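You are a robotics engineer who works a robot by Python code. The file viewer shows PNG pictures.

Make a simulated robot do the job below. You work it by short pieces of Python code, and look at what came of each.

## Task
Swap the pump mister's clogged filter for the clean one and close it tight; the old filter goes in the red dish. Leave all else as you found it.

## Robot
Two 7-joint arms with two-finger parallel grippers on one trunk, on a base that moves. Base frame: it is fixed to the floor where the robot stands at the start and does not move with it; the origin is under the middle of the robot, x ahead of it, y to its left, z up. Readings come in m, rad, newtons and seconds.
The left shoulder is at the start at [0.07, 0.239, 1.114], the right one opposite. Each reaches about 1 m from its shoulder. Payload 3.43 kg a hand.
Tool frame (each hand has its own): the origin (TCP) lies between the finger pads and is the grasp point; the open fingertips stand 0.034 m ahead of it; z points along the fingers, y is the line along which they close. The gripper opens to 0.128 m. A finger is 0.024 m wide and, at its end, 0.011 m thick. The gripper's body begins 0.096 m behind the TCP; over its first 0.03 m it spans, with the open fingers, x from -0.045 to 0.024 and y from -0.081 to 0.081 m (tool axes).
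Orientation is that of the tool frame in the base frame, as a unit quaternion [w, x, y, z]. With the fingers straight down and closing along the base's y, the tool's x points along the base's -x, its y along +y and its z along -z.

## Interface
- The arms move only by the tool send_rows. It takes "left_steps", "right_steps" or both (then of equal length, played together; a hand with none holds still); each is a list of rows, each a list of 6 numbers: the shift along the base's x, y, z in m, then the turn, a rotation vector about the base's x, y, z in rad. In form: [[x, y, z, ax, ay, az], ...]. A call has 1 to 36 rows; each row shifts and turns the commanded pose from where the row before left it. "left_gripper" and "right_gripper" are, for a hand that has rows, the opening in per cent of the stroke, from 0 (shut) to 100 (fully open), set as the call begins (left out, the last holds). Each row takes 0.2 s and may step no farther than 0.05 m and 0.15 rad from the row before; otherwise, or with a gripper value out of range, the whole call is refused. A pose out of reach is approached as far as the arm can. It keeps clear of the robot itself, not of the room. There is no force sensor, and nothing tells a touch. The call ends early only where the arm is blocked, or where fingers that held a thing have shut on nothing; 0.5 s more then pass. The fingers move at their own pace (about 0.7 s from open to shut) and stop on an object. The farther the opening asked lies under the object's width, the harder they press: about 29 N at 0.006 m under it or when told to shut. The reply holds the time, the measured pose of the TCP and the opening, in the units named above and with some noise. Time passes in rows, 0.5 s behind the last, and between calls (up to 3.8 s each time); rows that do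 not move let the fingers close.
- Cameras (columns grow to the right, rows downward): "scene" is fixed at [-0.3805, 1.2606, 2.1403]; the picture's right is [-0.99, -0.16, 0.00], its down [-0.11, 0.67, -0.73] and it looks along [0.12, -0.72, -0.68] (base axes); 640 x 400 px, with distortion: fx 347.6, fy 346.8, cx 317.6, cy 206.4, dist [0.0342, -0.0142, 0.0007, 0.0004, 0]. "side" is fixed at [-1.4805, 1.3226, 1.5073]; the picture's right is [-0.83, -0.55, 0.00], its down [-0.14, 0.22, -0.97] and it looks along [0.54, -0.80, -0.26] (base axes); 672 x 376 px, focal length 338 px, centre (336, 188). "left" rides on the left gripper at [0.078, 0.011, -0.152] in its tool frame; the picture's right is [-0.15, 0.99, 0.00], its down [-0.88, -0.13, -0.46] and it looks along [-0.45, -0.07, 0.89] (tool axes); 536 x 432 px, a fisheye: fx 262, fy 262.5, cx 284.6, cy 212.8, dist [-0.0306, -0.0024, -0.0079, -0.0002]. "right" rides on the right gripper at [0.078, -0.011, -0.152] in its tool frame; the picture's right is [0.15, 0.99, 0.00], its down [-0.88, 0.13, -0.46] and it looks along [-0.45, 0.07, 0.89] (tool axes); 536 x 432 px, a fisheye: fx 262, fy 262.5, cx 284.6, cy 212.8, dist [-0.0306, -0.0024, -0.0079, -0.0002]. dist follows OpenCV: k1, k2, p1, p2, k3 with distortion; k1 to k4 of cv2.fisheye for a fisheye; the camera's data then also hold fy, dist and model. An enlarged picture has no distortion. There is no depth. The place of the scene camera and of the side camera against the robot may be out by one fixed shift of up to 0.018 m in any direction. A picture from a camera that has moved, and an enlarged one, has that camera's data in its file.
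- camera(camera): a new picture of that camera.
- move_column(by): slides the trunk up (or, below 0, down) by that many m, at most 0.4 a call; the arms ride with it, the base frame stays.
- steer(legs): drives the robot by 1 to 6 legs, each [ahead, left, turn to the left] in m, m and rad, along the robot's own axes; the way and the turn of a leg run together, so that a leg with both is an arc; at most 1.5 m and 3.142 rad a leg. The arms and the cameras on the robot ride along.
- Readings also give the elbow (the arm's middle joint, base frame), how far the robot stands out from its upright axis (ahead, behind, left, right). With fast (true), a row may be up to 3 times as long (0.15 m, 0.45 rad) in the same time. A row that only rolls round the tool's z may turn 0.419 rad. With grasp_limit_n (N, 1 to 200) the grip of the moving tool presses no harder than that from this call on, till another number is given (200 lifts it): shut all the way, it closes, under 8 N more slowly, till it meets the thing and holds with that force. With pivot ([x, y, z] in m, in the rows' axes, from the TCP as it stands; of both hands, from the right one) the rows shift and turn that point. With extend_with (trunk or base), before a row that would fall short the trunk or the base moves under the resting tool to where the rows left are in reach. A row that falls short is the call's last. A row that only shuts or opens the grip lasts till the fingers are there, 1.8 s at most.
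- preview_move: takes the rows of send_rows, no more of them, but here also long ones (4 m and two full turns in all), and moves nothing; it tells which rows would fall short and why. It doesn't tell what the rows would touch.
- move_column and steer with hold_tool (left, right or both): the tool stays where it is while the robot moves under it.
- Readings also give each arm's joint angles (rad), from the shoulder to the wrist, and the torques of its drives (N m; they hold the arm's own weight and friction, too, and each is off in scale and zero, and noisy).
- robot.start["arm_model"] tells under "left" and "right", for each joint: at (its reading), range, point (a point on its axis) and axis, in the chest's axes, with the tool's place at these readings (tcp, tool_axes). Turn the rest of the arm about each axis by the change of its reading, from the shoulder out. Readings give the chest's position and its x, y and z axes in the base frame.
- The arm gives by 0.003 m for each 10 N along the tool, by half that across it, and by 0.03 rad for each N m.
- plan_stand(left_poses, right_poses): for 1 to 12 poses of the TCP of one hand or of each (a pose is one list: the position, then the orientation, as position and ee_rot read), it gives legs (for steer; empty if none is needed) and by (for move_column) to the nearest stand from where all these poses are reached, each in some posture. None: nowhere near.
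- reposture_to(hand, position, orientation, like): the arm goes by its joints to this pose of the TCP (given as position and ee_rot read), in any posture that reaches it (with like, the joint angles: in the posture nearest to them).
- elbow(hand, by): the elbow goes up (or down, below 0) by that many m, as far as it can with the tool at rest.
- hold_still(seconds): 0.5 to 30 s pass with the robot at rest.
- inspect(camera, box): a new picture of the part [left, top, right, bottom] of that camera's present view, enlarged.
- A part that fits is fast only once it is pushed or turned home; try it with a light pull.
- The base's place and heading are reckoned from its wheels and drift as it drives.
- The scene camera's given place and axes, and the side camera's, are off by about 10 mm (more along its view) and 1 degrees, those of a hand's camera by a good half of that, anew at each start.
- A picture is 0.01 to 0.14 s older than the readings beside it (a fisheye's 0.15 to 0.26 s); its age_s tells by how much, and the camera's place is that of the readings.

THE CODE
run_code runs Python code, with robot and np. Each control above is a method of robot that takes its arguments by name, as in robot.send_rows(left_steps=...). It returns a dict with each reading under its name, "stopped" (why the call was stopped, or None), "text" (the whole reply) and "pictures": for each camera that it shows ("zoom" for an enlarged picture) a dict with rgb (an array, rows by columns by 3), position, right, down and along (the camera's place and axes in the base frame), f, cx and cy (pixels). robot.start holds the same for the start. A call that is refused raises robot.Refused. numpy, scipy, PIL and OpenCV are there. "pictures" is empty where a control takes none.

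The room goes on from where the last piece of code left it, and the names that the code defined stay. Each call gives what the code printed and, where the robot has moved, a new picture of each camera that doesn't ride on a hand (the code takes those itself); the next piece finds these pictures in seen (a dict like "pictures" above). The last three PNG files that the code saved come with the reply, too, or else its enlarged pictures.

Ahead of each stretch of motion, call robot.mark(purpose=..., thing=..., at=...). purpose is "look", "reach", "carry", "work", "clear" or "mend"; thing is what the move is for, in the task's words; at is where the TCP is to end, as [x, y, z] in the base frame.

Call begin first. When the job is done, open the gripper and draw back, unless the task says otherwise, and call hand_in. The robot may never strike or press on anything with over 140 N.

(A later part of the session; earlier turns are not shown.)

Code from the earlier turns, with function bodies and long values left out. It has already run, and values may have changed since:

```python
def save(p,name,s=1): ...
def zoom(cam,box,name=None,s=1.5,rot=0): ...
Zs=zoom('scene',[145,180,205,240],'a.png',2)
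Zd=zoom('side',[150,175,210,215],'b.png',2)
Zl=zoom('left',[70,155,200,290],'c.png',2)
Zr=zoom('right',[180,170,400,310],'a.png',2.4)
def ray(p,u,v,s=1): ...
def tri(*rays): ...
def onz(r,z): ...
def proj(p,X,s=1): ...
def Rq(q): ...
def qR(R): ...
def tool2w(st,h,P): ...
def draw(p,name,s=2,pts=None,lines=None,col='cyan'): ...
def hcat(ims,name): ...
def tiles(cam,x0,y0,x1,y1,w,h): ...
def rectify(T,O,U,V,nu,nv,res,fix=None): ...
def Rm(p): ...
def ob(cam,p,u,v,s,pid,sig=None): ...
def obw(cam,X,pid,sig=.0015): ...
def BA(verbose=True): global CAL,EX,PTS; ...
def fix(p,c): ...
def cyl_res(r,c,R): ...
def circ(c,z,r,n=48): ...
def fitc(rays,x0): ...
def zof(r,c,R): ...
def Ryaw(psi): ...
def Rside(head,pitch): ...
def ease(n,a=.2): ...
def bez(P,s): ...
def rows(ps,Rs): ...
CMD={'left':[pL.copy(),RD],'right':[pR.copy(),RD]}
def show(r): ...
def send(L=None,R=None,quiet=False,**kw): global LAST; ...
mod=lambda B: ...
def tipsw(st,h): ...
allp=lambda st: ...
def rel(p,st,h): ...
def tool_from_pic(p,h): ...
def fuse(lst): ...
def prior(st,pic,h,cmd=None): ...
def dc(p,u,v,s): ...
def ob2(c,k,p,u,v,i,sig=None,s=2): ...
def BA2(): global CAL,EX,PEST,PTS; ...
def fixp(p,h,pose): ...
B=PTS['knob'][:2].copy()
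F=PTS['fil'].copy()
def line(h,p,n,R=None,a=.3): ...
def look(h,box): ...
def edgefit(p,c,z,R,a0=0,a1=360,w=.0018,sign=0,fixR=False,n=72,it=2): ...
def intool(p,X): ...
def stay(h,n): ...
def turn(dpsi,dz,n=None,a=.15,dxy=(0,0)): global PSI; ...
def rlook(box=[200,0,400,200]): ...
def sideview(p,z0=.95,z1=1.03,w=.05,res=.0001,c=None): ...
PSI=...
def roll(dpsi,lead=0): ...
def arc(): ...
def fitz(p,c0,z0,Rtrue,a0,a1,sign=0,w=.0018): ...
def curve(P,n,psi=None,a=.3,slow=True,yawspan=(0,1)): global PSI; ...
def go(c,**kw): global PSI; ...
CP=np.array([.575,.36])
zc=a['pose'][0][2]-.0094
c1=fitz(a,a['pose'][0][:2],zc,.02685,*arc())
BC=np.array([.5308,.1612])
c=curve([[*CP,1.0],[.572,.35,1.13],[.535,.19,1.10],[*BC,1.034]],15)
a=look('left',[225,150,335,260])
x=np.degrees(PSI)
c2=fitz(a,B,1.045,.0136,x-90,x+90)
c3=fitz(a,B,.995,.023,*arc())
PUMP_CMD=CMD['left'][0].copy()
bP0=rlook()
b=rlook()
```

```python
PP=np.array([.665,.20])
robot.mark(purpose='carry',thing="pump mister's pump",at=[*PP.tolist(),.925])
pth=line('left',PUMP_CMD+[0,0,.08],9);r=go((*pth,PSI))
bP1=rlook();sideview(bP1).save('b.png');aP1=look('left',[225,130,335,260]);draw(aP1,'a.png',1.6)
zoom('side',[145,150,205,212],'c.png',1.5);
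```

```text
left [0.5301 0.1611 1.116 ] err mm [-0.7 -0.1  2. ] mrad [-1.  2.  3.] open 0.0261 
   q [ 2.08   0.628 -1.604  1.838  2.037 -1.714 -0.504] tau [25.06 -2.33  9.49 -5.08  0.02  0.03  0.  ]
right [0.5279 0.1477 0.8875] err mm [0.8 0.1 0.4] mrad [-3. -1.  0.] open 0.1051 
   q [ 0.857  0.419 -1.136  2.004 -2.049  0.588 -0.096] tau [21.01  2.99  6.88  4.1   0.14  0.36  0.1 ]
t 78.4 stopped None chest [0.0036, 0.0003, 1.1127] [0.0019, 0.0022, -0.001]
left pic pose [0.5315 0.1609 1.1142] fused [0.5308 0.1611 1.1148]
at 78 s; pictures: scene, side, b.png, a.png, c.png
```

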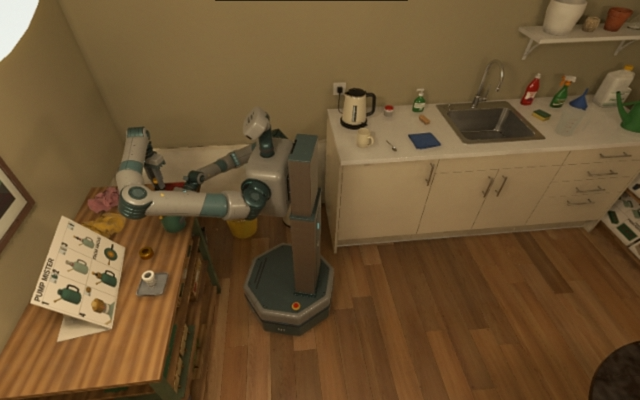

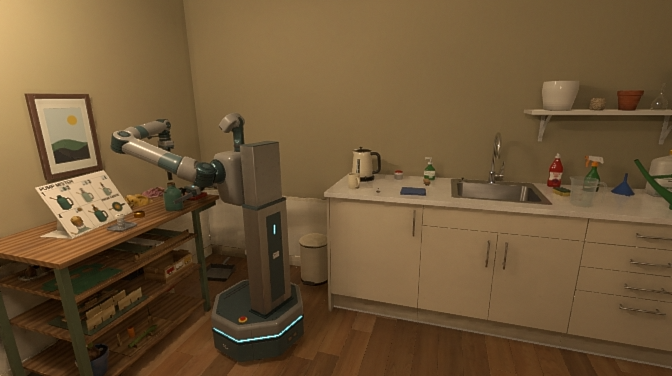

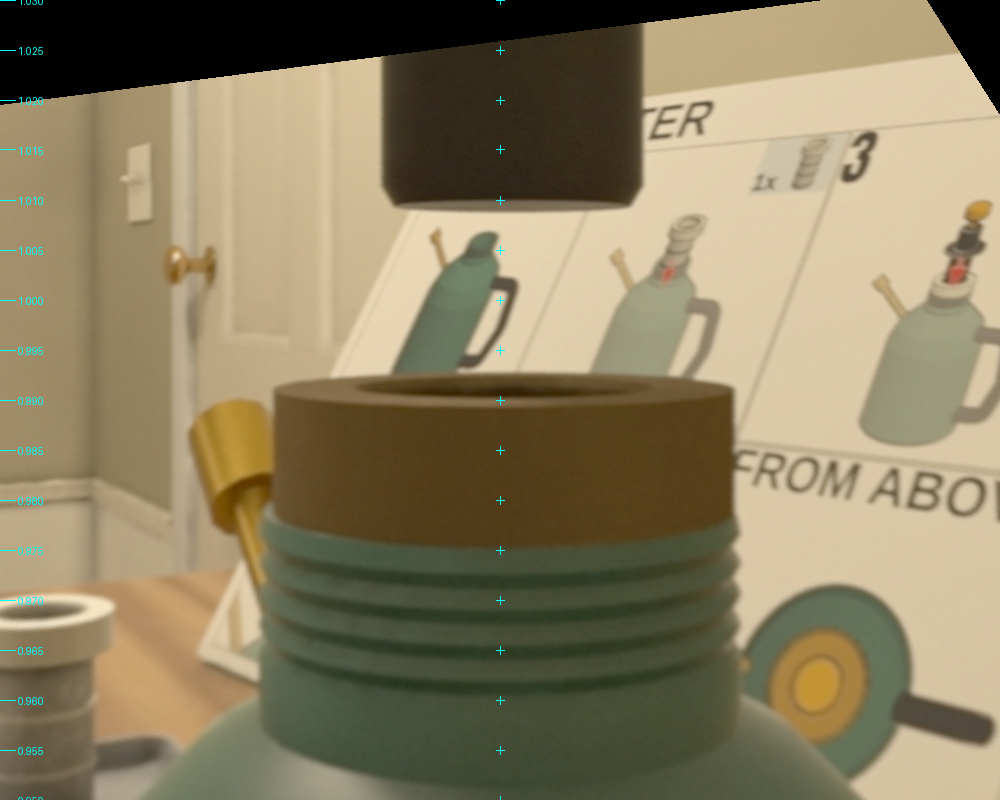

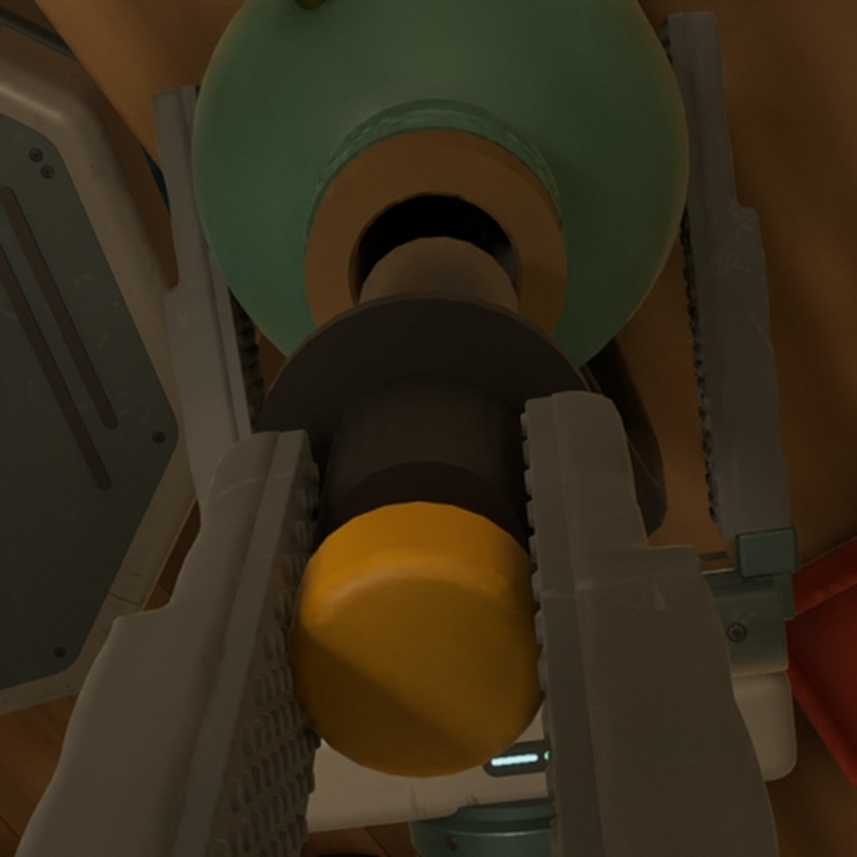

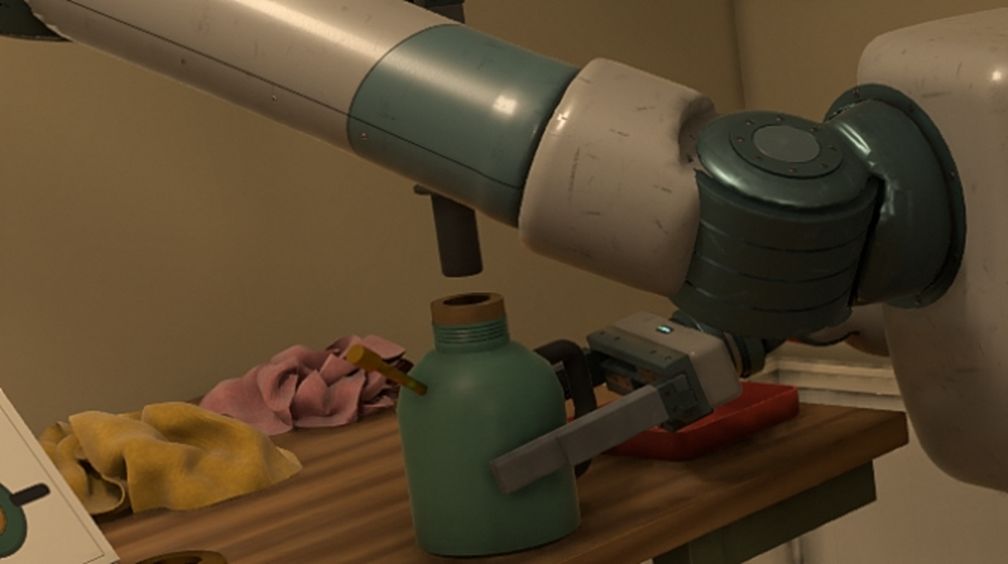

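```python
c=curve([[.62,.187,1.125],[*PP,1.10],[*PP,1.0],[*PP,.9234]],15)
print(np.array(c[0]).round(3))
r=go(c)
a=look('left',[225,130,335,260]);b=rlook([350,110,470,240])
pp=a['pose'][0]
draw(a,'a.png',1.6);draw(b,'b.png',1.8,None,[circ(pp,.82,.012),circ(pp,.885,.023)])
zoom('side',[125,175,185,220],'c.png',1.5);
```

```text
[[0.531 0.161 1.114]
 [0.533 0.162 1.114]
 [0.539 0.164 1.115]
 [0.552 0.167 1.116]
 [0.571 0.173 1.116]
 [0.595 0.18  1.112]
 [0.621 0.187 1.101]
 [0.641 0.193 1.078]
 [0.654 0.197 1.05 ]
 [0.66  0.199 1.02 ]
 [0.663 0.2   0.991]
 [0.665 0.2   0.965]
 [0.665 0.2   0.945]
 [0.665 0.2   0.932]
 [0.665 0.2   0.925]
 [0.665 0.2   0.923]]
left [0.6641 0.2003 0.9232] err mm [-0.9  0.3 -0.2] mrad [2. 1. 3.] open 0.0261 
   q [ 1.761  0.597 -1.738  1.56   1.726 -1.511 -0.796] tau [28.84 -1.11  9.98 -2.05 -0.08  0.11  0.13]
right [0.5279 0.1476 0.8874] err mm [0.8 0.  0.3] mrad [-3. -1.  0.] open 0.1051 
   q [ 0.857  0.419 -1.136  2.005 -2.051  0.59  -0.094] tau [21.15  3.08  6.66  3.86  0.43 -0.05 -0.07]
t 81.9 stopped None chest [0.0041, 0.001, 1.1119] [0.0019, 0.0022, -0.001]
left pic pose [0.6637 0.1985 0.9252] fused [0.6642 0.1996 0.924 ]
at 82 s; pictures: scene, side, a.png, b.png, c.png
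```

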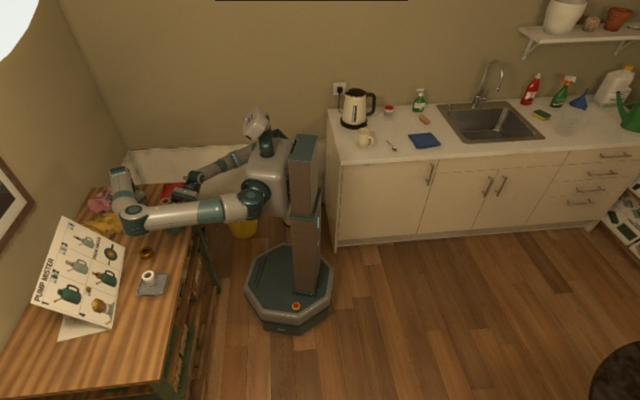

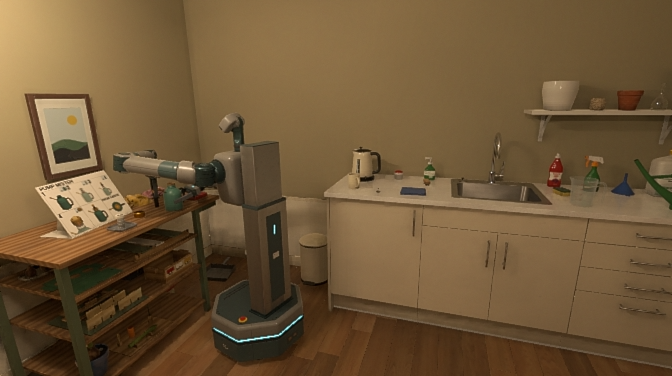

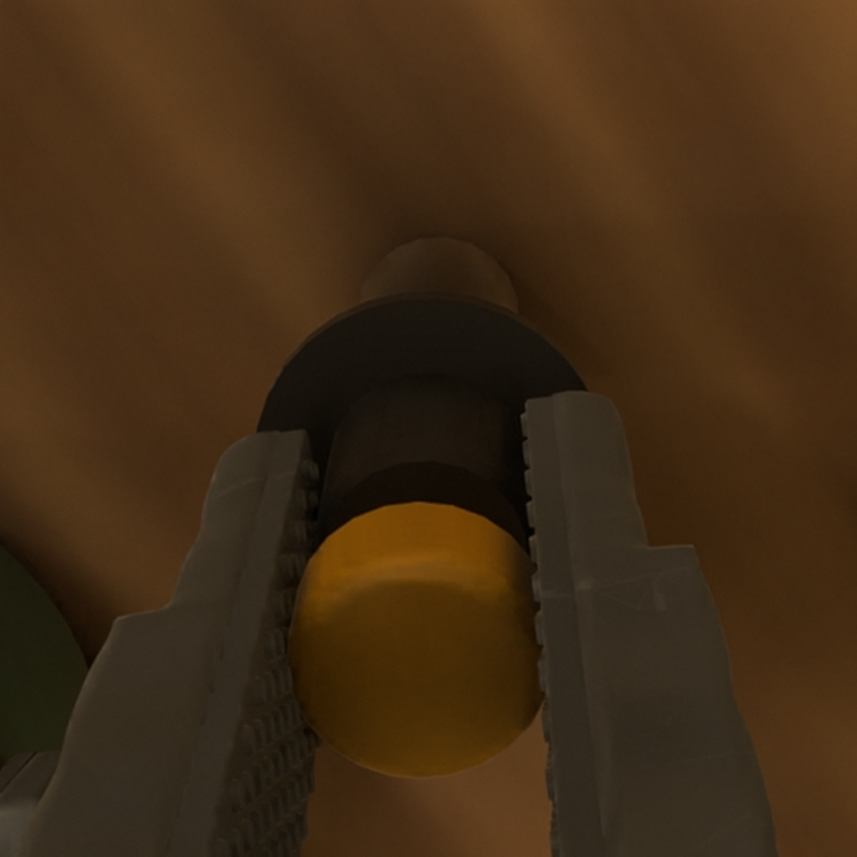

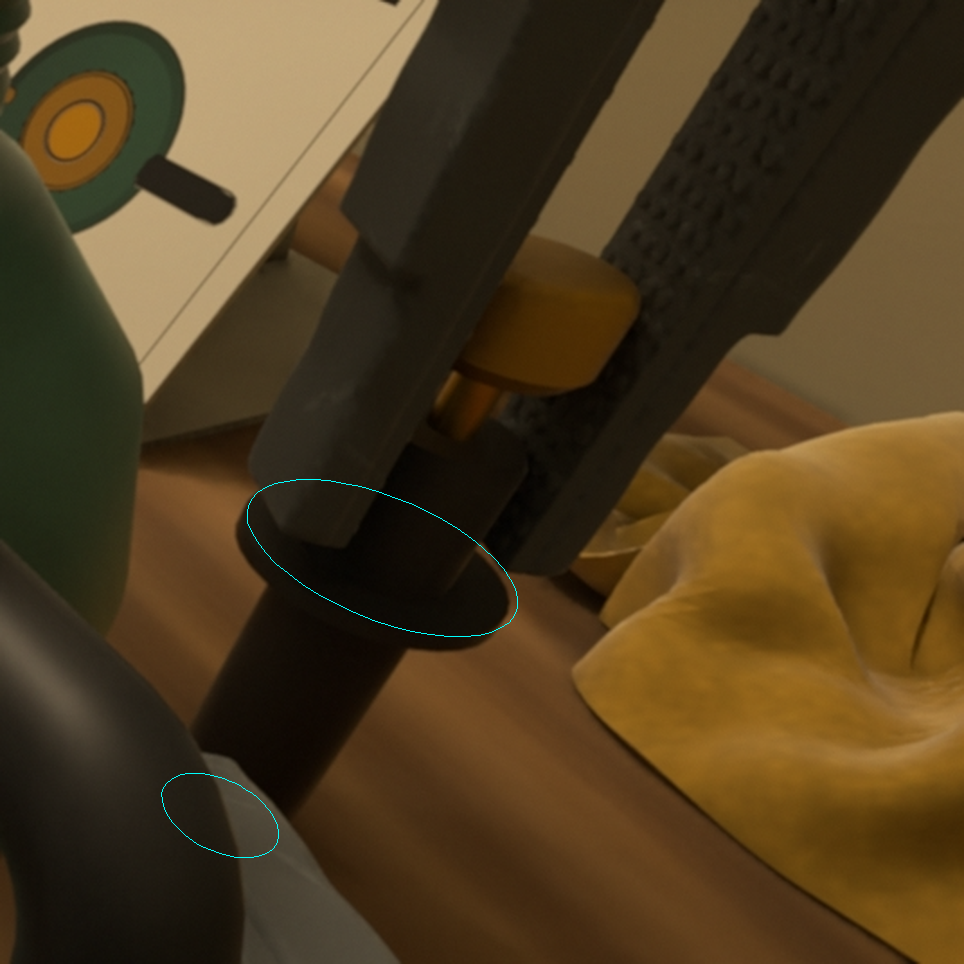

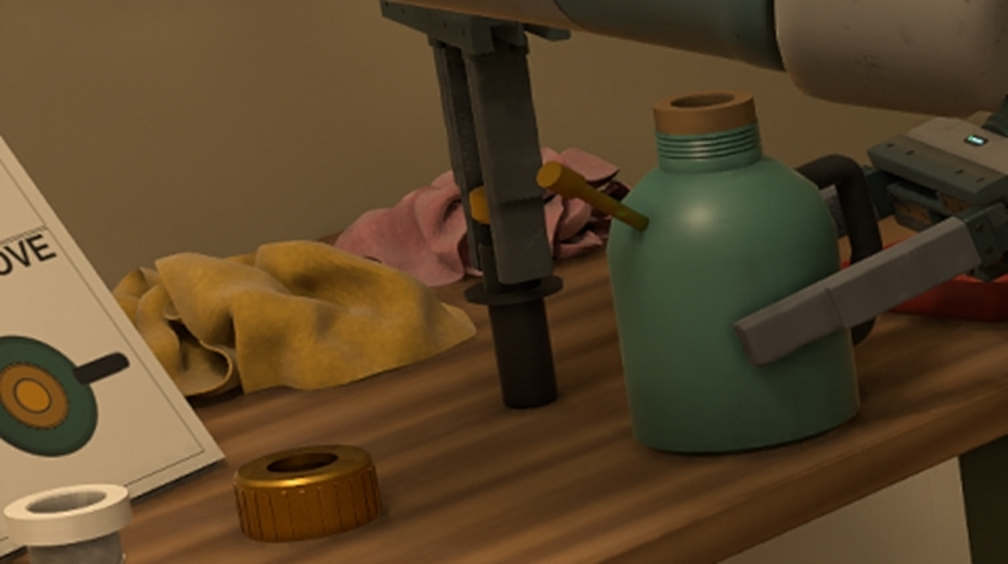

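```python
robot.mark(purpose='clear',thing="pump mister's pump",at=CMD['left'][0].tolist())
r=send(stay('left',1),left_gripper=52);PP_CMD=CMD['left'][0].copy()
aPP=look('left',[225,130,335,260]);x=np.degrees(PSI);zk=aPP['pose'][0][2]+.0085
c2=fitz(aPP,aPP['pose'][0][:2],zk,.0136,x-90,x+90);print(c2,intool(aPP,c2[0]))
c2b=fitz(aP1,aP1['pose'][0][:2],aP1['pose'][0][2]+.0085,.0136,x-90,x+90);print(c2b,intool(aP1,c2b[0]))
assert c2[3]<.12 and np.linalg.norm(intool(aPP,c2[0])[:2])<.003
c=curve([[*PP,1.06],[.65,.196,1.08],[*BC,1.10],[*BC,1.014]],14)
print(np.array(c[0]).round(3))
robot.mark(purpose='reach',thing="clogged filter",at=[*BC.tolist(),1.014])
r=go(c)
a=look('left',[225,150,335,260])
c3=fitz(a,B,.992,.023,0,360);print(c3,intool(a,c3[0]))
c4=fitz(a,B,.992,.015,*arc(),sign=1);print(c4,intool(a,c4[0]))
draw(a,'a.png',1.6,None,[circ(c3[0],.992,c3[1]),circ(c4[0],.992,c4[1])]);sideview(rlook()).save('b.png')
```

```text
left [0.6641 0.2005 0.9232] err mm [-0.9  0.5 -0.2] mrad [-1.  4.  3.] open 0.0663 
   q [ 1.761  0.597 -1.738  1.56   1.728 -1.511 -0.798] tau [28.85 -0.21  9.67 -2.42 -0.02  0.12  0.06]
right [0.5279 0.1476 0.8875] err mm [0.8 0.  0.4] mrad [-3. -1.  0.] open 0.1051 
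   q [ 0.857  0.419 -1.136  2.005 -2.051  0.59  -0.093] tau [20.96  3.07  6.7   4.01  0.55 -0.09 -0.18]
t 82.4 stopped None chest [0.0041, 0.001, 1.1119] [0.0019, 0.0022, -0.001]
left pic pose [0.6638 0.1987 0.9252] fused [0.6642 0.1997 0.924 ]
(array([0.6639, 0.2003, 0.9325]), np.float64(0.013674976796178979), array([0.664 , 0.2008, 0.9333]), np.float64(0.071), 71) [ 0.0005 -0.0005 -0.0085]
(array([0.5304, 0.1614, 1.1233]), np.float64(0.013546434396661427), array([0.5303, 0.1611, 1.1227]), np.float64(0.045), 67) [ 0.0003 -0.0004 -0.0085]
[[0.665 0.2   0.923]
 [0.665 0.2   0.926]
 [0.665 0.2   0.934]
 [0.665 0.2   0.949]
 [0.664 0.2   0.972]
 [0.661 0.199 1.   ]
 [0.652 0.196 1.031]
 [0.633 0.191 1.057]
 [0.603 0.182 1.07 ]
 [0.573 0.174 1.069]
 [0.548 0.166 1.057]
 [0.535 0.163 1.039]
 [0.531 0.161 1.024]
 [0.531 0.161 1.016]
 [0.531 0.161 1.014]]
left [0.5313 0.1623 1.0147] err mm [0.5 1.1 0.7] mrad [2. 4. 3.] open 0.0663 
   q [ 1.946  0.661 -1.672  1.969  1.89  -1.578 -0.449] tau [24.03 -1.61  8.84 -3.62 -0.06  0.11  0.  ]
right [0.5279 0.1476 0.8875] err mm [0.8 0.  0.4] mrad [-3. -1.  0.] open 0.1051 
   q [ 0.857  0.419 -1.136  2.004 -2.049  0.588 -0.096] tau [20.44  2.74  7.    3.88  0.09  0.23  0.07]
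t 85.6 stopped None chest [0.0037, 0.001, 1.1124] [0.0019, 0.0022, -0.001]
left pic pose [0.5315 0.161  1.0155] fused [0.5313 0.1615 1.0148]
(array([0.531 , 0.1642, 0.992 ]), np.float64(0.02268128588404088), array([0.5305, 0.163 , 0.9895]), np.float64(0.039), 71) [ 0.0025 -0.0006  0.0228]
(array([0.5312, 0.1646, 0.992 ]), np.float64(0.014128794987771042), array([0.5292, 0.1596, 0.9809]), np.float64(0.026), 72) [ 0.003  -0.0005  0.0228]
at 86 s; pictures: scene, side, a.png, b.png
```

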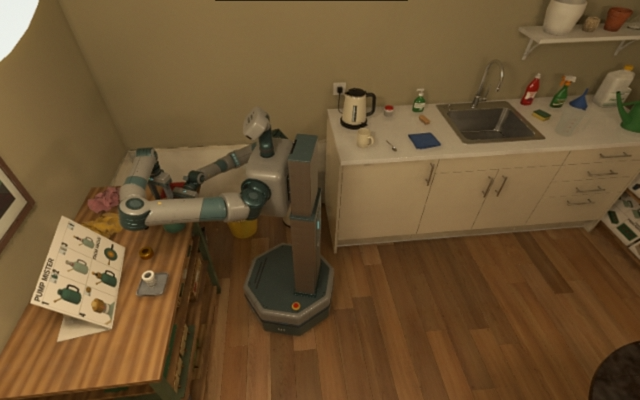

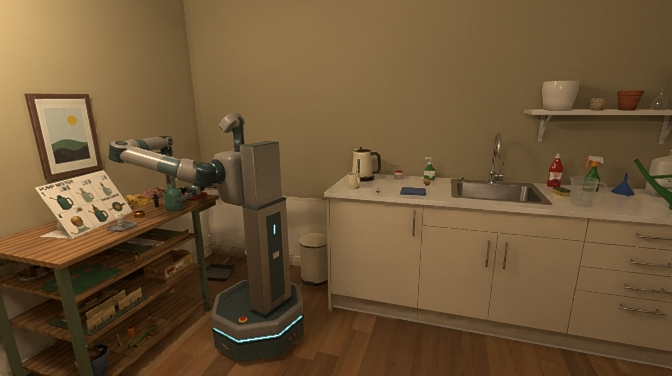

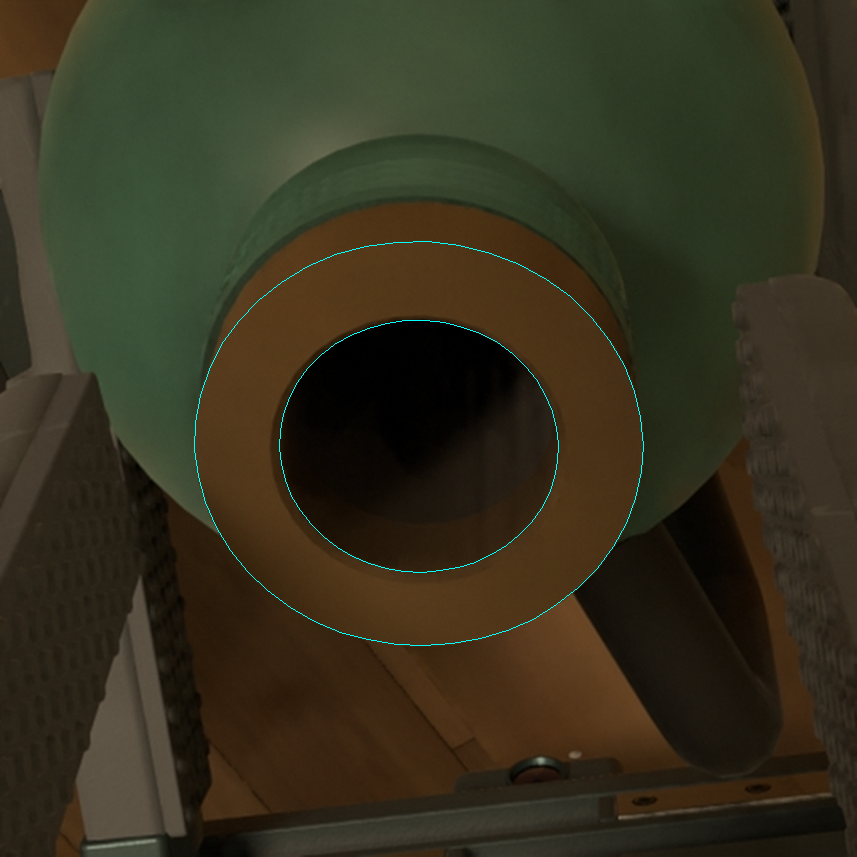

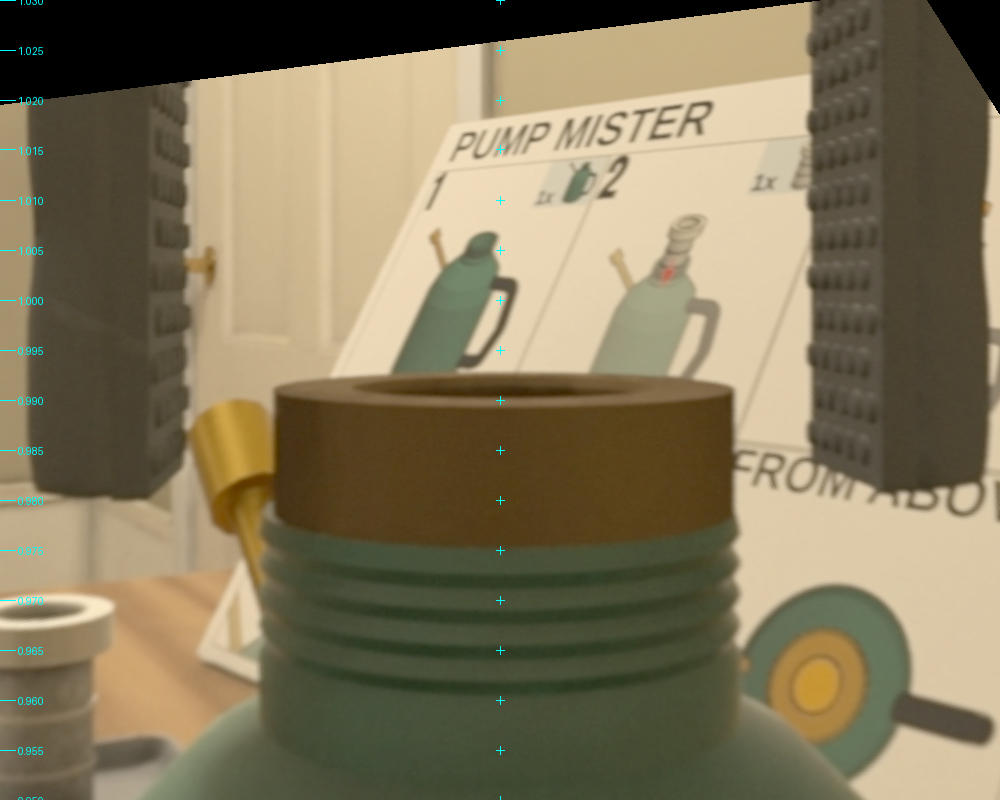

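```python
r=send(stay('left',1),left_gripper=0);FIL_CMD=CMD['left'][0].copy()
aF0=look('left',[225,150,335,260]);bF0=rlook()
c3=fitz(aF0,B,.992,.023,0,360);print(c3,intool(aF0,c3[0]),intool(aF0,c3[2]))
assert .043<r['left_opening']<.0465
robot.mark(purpose='work',thing="clogged filter",at=(FIL_CMD+[0,0,.08]).tolist())
pth=line('left',FIL_CMD+[0,.001,.08],12,a=.45);r=go((*pth,PSI))
bF1=rlook();hcat([sideview(x,w=.04) for x in(bF0,bF1)],'b.png');aF1=look('left',[225,130,335,260]);draw(aF1,'a.png',1.6);
```

```text
left [0.5315 0.162  1.015 ] err mm [0.7 0.8 1. ] mrad [-1.  4.  3.] open 0.0444 
   q [ 1.944  0.66  -1.672  1.967  1.892 -1.578 -0.45 ] tau [24.19 -1.79  9.23 -3.78 -0.04  0.08  0.09]
right [0.5279 0.1476 0.8875] err mm [0.8 0.  0.4] mrad [-3. -1.  0.] open 0.1051 
   q [ 0.857  0.419 -1.136  2.004 -2.049  0.588 -0.096] tau [20.92  2.81  6.92  3.97  0.09  0.26  0.11]
t 86.6 stopped None chest [0.0037, 0.0009, 1.1124] [0.0019, 0.0022, -0.001]
left pic pose [0.5307 0.1615 1.0154] fused [0.531  0.1616 1.0149]
(array([0.531 , 0.1629, 0.992 ]), np.float64(0.022880590790469214), array([0.5308, 0.1625, 0.9911]), np.float64(0.062), 71) [ 0.0014 -0.0002  0.0229] [ 0.0009 -0.0003  0.0238]
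left [0.5308 0.1621 1.0953] err mm [ 0.  -0.1  1.3] mrad [-1.  4.  3.] open 0.0444 
   q [ 2.049  0.641 -1.611  1.869  2.011 -1.689 -0.494] tau [24.52 -2.42  8.76 -4.51  0.05 -0.1   0.05]
right [0.5279 0.1476 0.8874] err mm [0.8 0.  0.3] mrad [-3. -1.  0.] open 0.1051 
   q [ 0.857  0.419 -1.136  2.004 -2.049  0.588 -0.096] tau [20.95  2.85  6.87  4.01  0.23  0.3  -0.01]
t 89.3 stopped None chest [0.0034, 0.0022, 1.1132] [0.0019, 0.0022, -0.001]
left pic pose [0.5305 0.1624 1.0949] fused [0.5307 0.1622 1.0948]
at 89 s; pictures: scene, side, b.png, a.png
```

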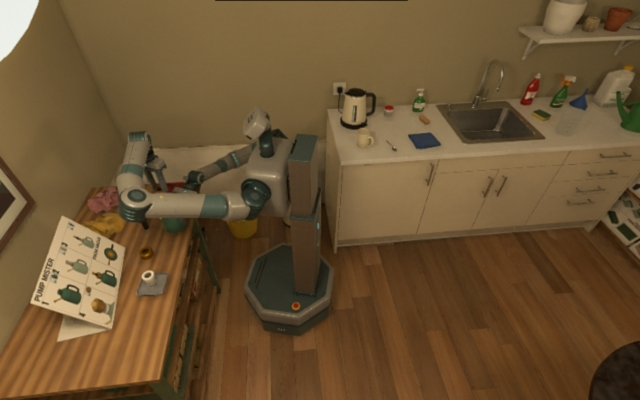

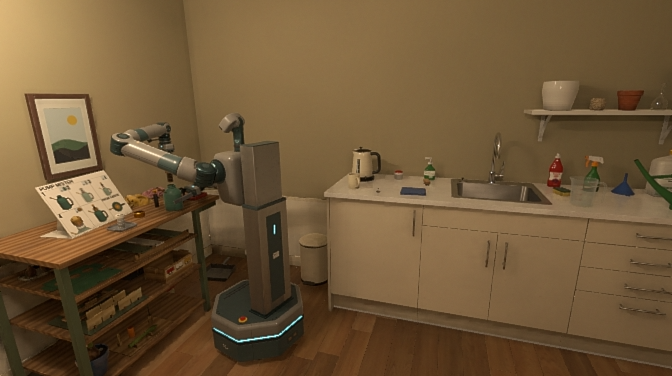

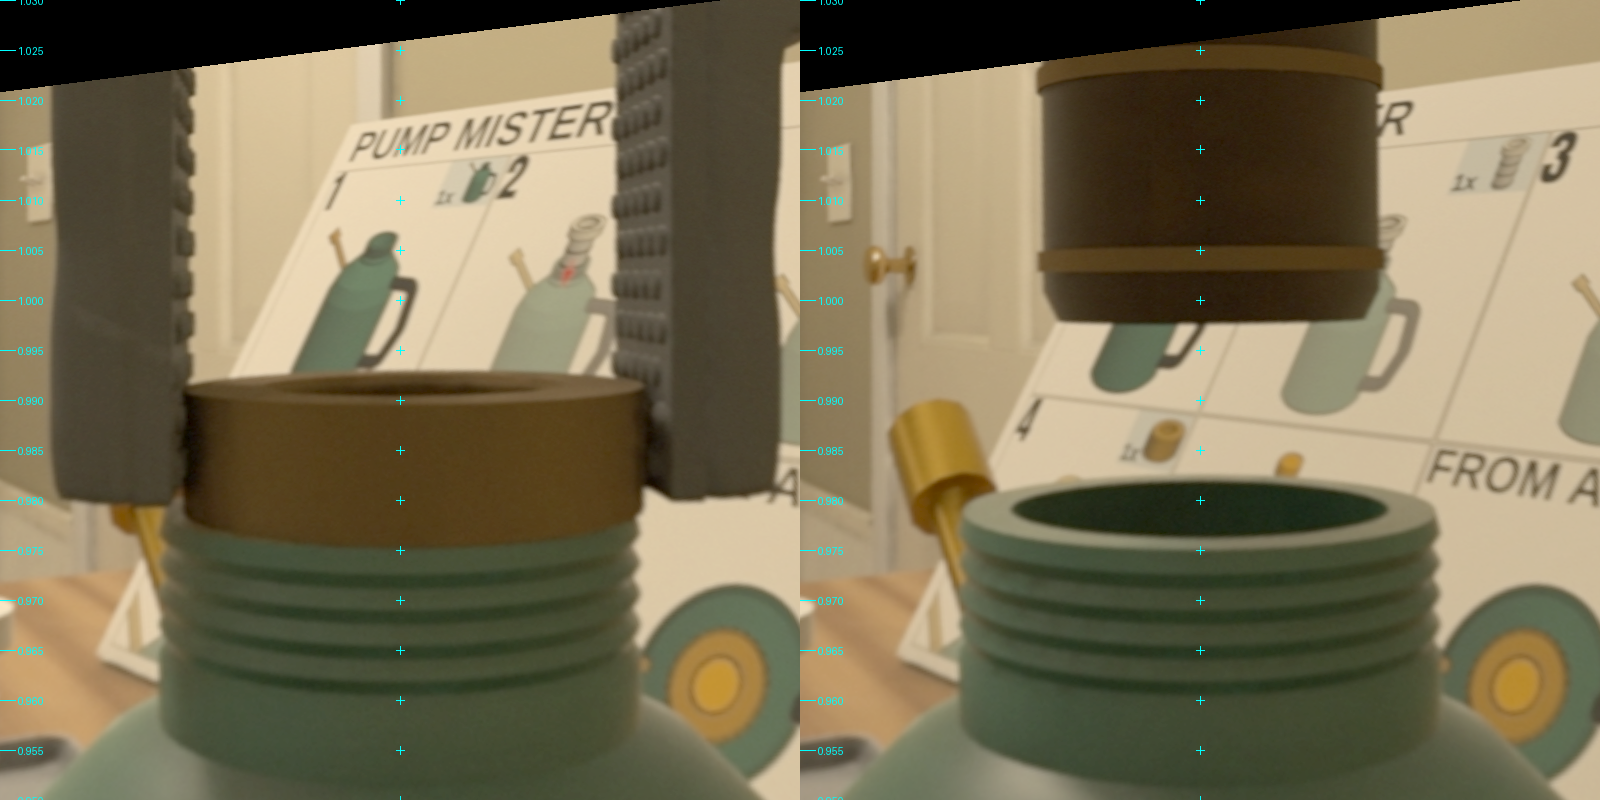

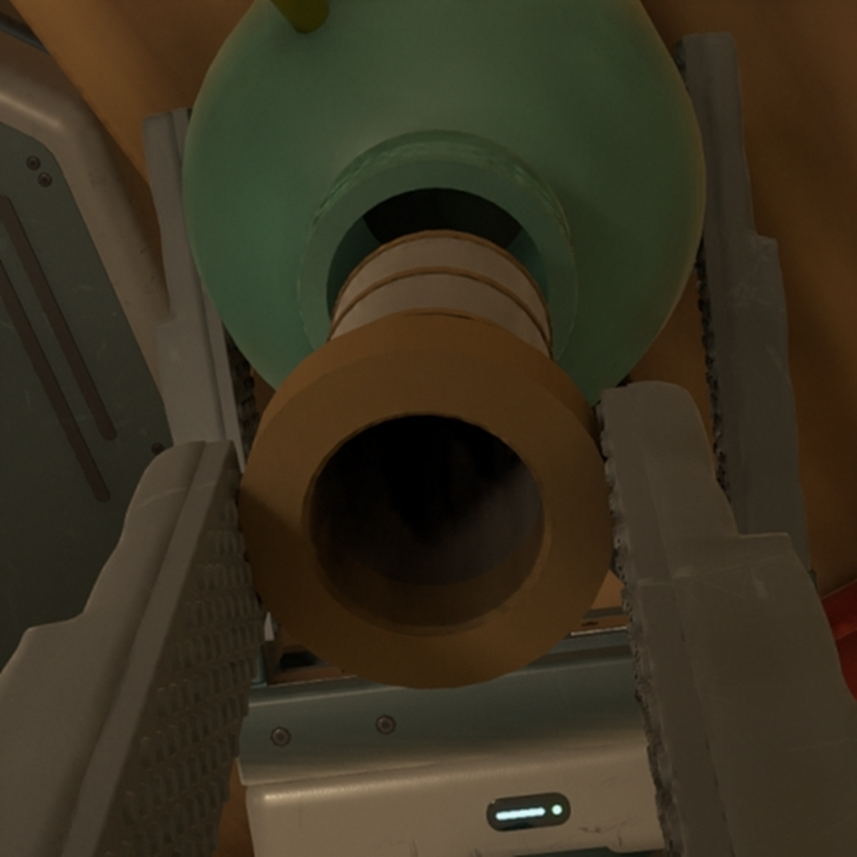

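```python
zl=fixp(Zl,'left',PEST[0,'left']);zr=fixp(Zr,'right',PEST[0,'right']);zs=fix(Zs,'scene');zd=fix(Zd,'side')
print(tri(ray(zl,180,662,2),ray(zr,205,660,2.4),ray(zs,778,33,2),ray(zd,1183,330,2)))
print([onz(ray(zs,u,v,2),.841) for u,v in[(505,42),(735,245)]])
DP=np.array([.647,-.066])
c=curve([[.61,.09,1.11],[*DP,1.11],[*DP,1.0],[*DP,.9183]],16)
print(np.array(c[0]).round(3))
robot.mark(purpose='carry',thing="old filter to the red dish",at=[*DP.tolist(),.918])
r=go(c)
a=look('left',[195,100,365,260]);draw(a,'a.png',1.6);bN=rlook();sideview(bN).save('b.png')
zoom('scene',[145,165,205,215],'c.png',1.5);
```

```text
(array([ 0.605 , -0.1411,  0.8451]), [0.0012, 0.0014, 0.0004, 0.0015])
[array([ 0.7215, -0.1212,  0.841 ]), array([ 0.568 , -0.0152,  0.841 ])]
[[ 0.531  0.162  1.094]
 [ 0.532  0.161  1.094]
 [ 0.538  0.155  1.095]
 [ 0.548  0.144  1.097]
 [ 0.562  0.127  1.099]
 [ 0.578  0.101  1.1  ]
 [ 0.595  0.071  1.099]
 [ 0.611  0.037  1.093]
 [ 0.625  0.004  1.08 ]
 [ 0.635 -0.026  1.058]
 [ 0.642 -0.048  1.028]
 [ 0.645 -0.06   0.996]
 [ 0.647 -0.064  0.966]
 [ 0.647 -0.066  0.943]
 [ 0.647 -0.066  0.928]
 [ 0.647 -0.066  0.92 ]
 [ 0.647 -0.066  0.918]]
left [ 0.6458 -0.0668  0.9198] err mm [-1.2 -0.8  1.5] mrad [ 1. -2.  3.] open 0.0444 
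   q [ 1.761  0.068 -1.752  1.309  1.794 -1.459 -0.534] tau [31.51  1.07  9.2  -2.37 -0.08  0.06  0.1 ]
right [0.528  0.1471 0.8875] err mm [ 0.9 -0.5  0.4] mrad [-3. -1.  0.] open 0.1051 
   q [ 0.859  0.417 -1.136  2.005 -2.053  0.592 -0.093] tau [21.07  3.2   6.84  4.06  0.47  0.17 -0.09]
t 93.5 stopped None chest [0.0048, -0.0003, 1.1121] [0.0019, 0.0022, -0.001]
left pic pose [ 0.6474 -0.0671  0.9199] fused [ 0.6467 -0.0667  0.9194]
at 94 s; pictures: scene, side, a.png, b.png, c.png
```

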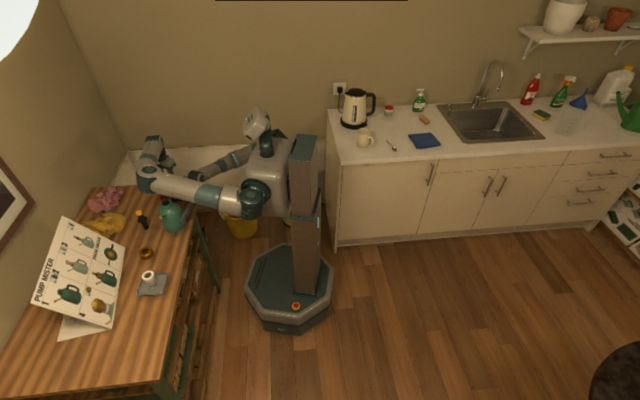

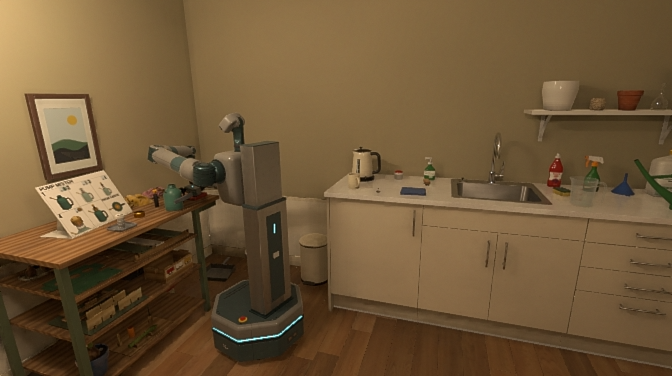

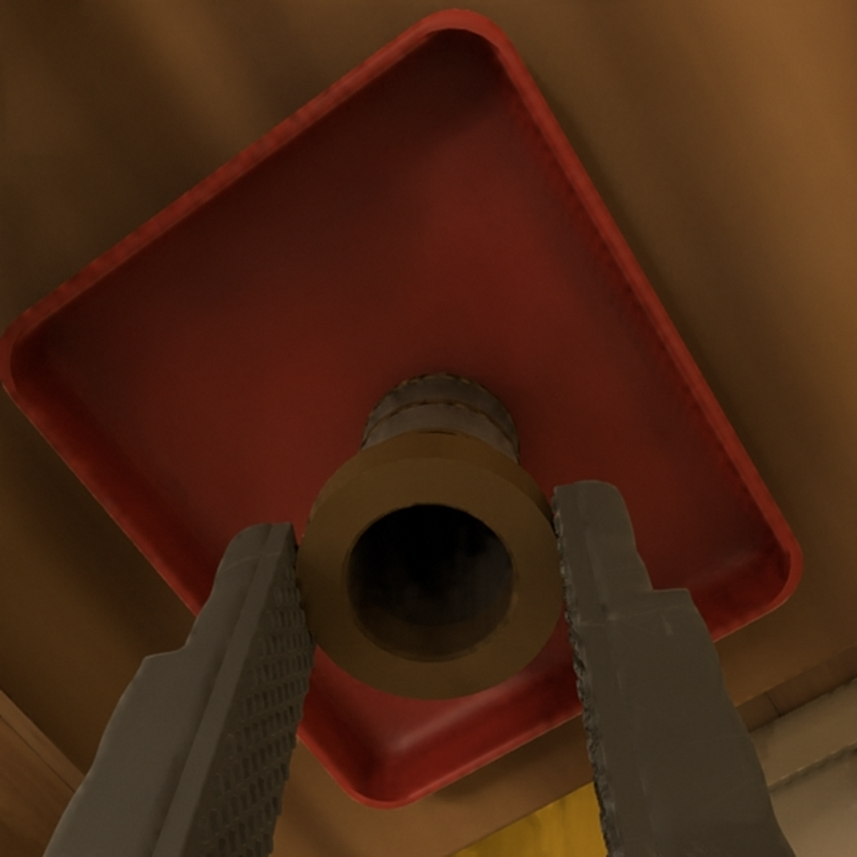

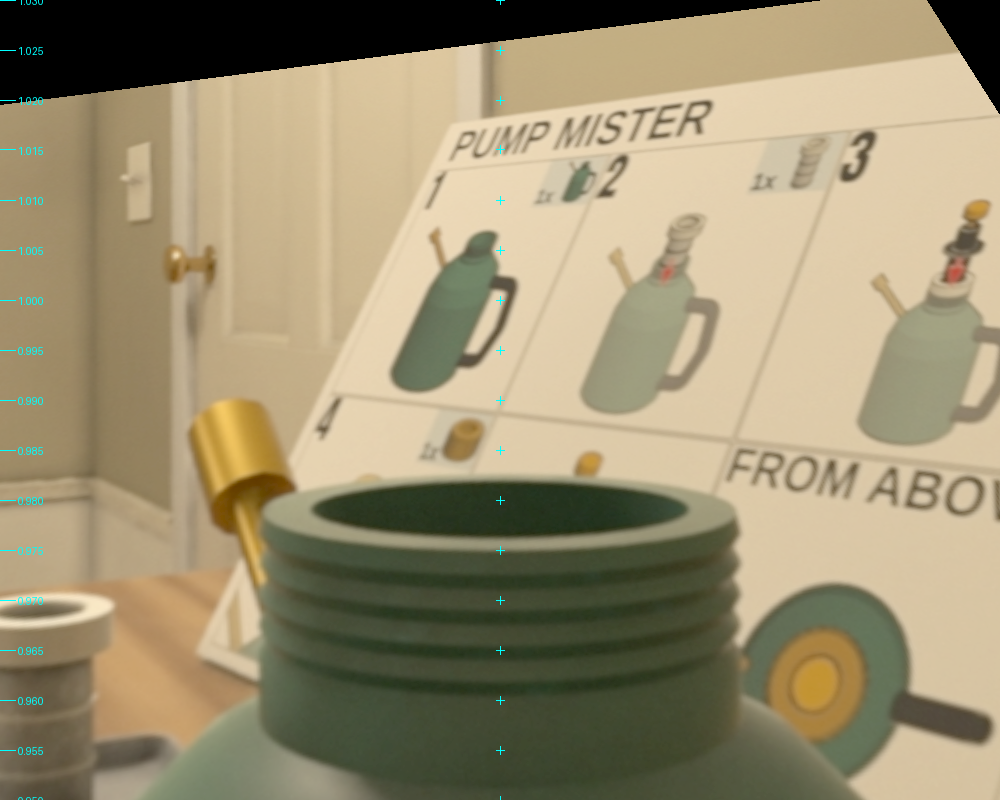

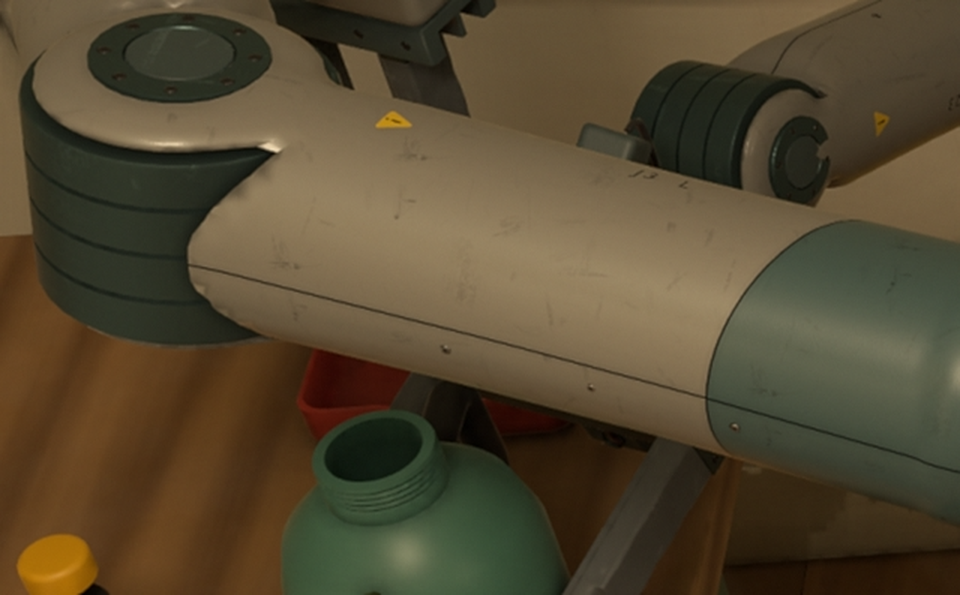

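```python
robot.mark(purpose='clear',thing="old filter",at=CMD['left'][0].tolist())
r=send(stay('left',1),left_gripper=52,quiet=True)
a=look('left',[225,150,335,260]);zf=a['pose'][0][2]-.0232;c3=fitz(a,a['pose'][0][:2],zf,.0229,0,360,w=.003);print(c3,intool(a,c3[0]),intool(a,c3[2]))
FC=np.array([.4648,.5105])
c=curve([[*DP,1.12],[.62,.03,1.13],[.48,.44,1.13],[*FC,1.07],[*FC,.918]],24)
print(np.array(c[0]).round(3),np.linalg.norm(np.diff(c[0],axis=0),axis=1).max())
assert all(p[2]>1.045 for p in c[0] if .03<p[1]<.32)
robot.mark(purpose='reach',thing="clean filter",at=[*FC.tolist(),.918])
r=go(c)
a=look('left',[225,150,335,260]);zf=a['pose'][0][2]-.0232;c3=fitz(a,F[:2],zf,.0229,0,360,w=.003);print(c3,intool(a,c3[0]),intool(a,c3[2]))
draw(a,'a.png',1.6,None,[circ(c3[0],zf,c3[1])]);b=rlook([190,40,260,115]);sideview(b,.81,.93,.07,.00015,c=F[:2]).save('b.png')
zoom('scene',[125,165,205,245],'c.png',1.5);
```

```text
left pic pose [ 0.6472 -0.0665  0.92  ] fused [ 0.6469 -0.0657  0.9195]
(array([ 0.648 , -0.0643,  0.8963]), np.float64(0.02285385846827257), array([ 0.6479, -0.0645,  0.8959]), np.float64(0.036), 72) [0.0015 0.0008 0.0232] [0.0013 0.0008 0.0236]
[[ 0.647 -0.066  0.918]
 [ 0.647 -0.066  0.92 ]
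 [ 0.647 -0.066  0.927]
 [ 0.647 -0.065  0.94 ]
 [ 0.646 -0.064  0.96 ]
 [ 0.645 -0.059  0.986]
 [ 0.641 -0.047  1.018]
 [ 0.634 -0.023  1.051]
 [ 0.621  0.015  1.076]
 [ 0.607  0.061  1.092]
 [ 0.591  0.111  1.102]
 [ 0.574  0.163  1.106]
 [ 0.557  0.217  1.106]
 [ 0.539  0.27   1.103]
 [ 0.523  0.322  1.096]
 [ 0.507  0.371  1.084]
 [ 0.493  0.417  1.068]
 [ 0.48   0.457  1.045]
 [ 0.472  0.486  1.016]
 [ 0.467  0.501  0.985]
 [ 0.466  0.508  0.959]
 [ 0.465  0.51   0.94 ]
 [ 0.465  0.51   0.927]
 [ 0.465  0.51   0.92 ]
 [ 0.465  0.51   0.918]] 0.05593014403916358
Traceback (most recent call last):
  File "code40", line 10, in <module>
    r=go(c)
  File "code32", line 14, in go
    r=send((c[0],c[1]),**kw);PSI=c[2];return r
  File "code13", line 13, in send
    r=robot.send_rows(**kw)
Refused: row 9 steps farther than a row can; nothing moved
at 94 s; pictures: scene, side, 193_zoom.png
```

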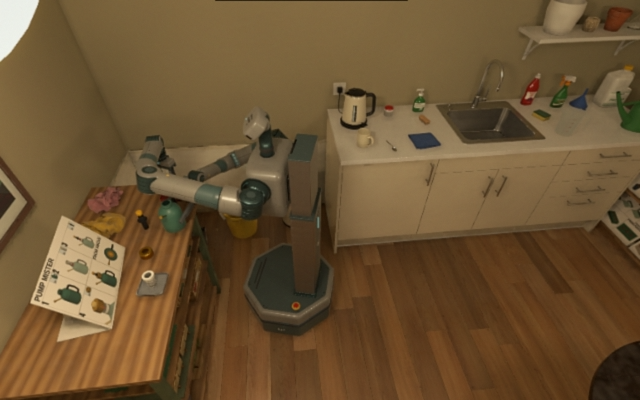

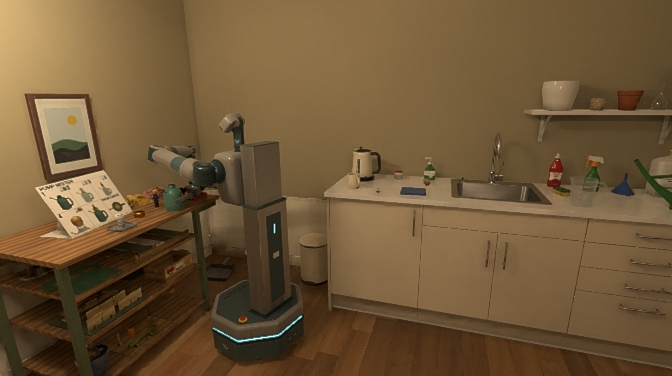

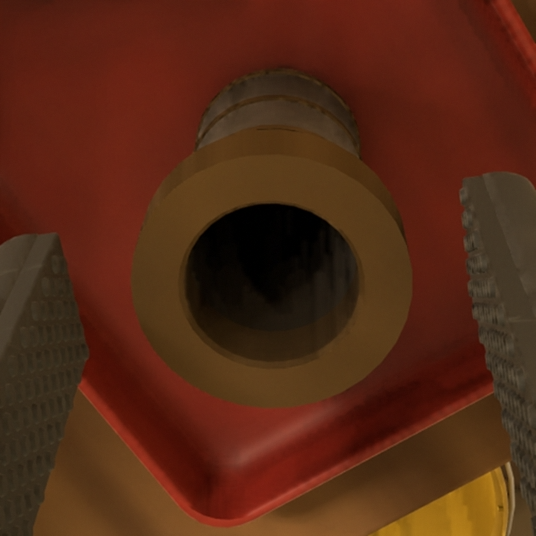

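```python
c=curve([[*DP,1.12],[.62,.03,1.12],[.48,.44,1.12],[*FC,1.07],[*FC,.918]],28)
print(np.linalg.norm(np.diff(c[0],axis=0),axis=1).max())
assert all(p[2]>1.045 for p in c[0] if .03<p[1]<.32)
robot.mark(purpose='reach',thing="clean filter",at=[*FC.tolist(),.918])
r=go(c)
a=look('left',[225,150,335,260]);zf=a['pose'][0][2]-.0232;c3=fitz(a,F[:2],zf,.0229,0,360,w=.003);print(c3,intool(a,c3[0]),intool(a,c3[2]))
draw(a,'a.png',1.6,None,[circ(c3[0],zf,c3[1])]);b=rlook([190,40,260,115]);sideview(b,.81,.93,.07,.00015,c=F[:2]).save('b.png')
zoom('scene',[125,165,205,245],'c.png',1.5);
```

```text
0.047580862359174844
left [0.4649 0.5115 0.9199] err mm [0.1 1.  1.9] mrad [2. 1. 3.] open 0.0666 
   q [ 1.822  1.433 -1.726  1.99   1.637 -1.641 -1.187] tau [13.74 -3.64  9.27 -1.   -0.06  0.17  0.04]
right [0.5281 0.1477 0.8874] err mm [1.  0.1 0.3] mrad [ 1. -2.  0.] open 0.1051 
   q [ 0.855  0.421 -1.136  2.    -2.044  0.583 -0.101] tau [20.72  2.37  6.49  4.23  0.57 -0.07 -0.18]
t 101.1 stopped None chest [0.0039, 0.0018, 1.114] [0.0019, 0.0022, -0.001]
left pic pose [0.466  0.5113 0.919 ] fused [0.4653 0.5111 0.9191]
(array([0.4647, 0.5113, 0.8959]), np.float64(0.022980006858033333), array([0.4648, 0.5116, 0.8965]), np.float64(0.041), 71) [ 0.     -0.0005  0.0232] [ 0.0003 -0.0005  0.0226]
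at 101 s; pictures: scene, side, a.png, b.png, c.png
```

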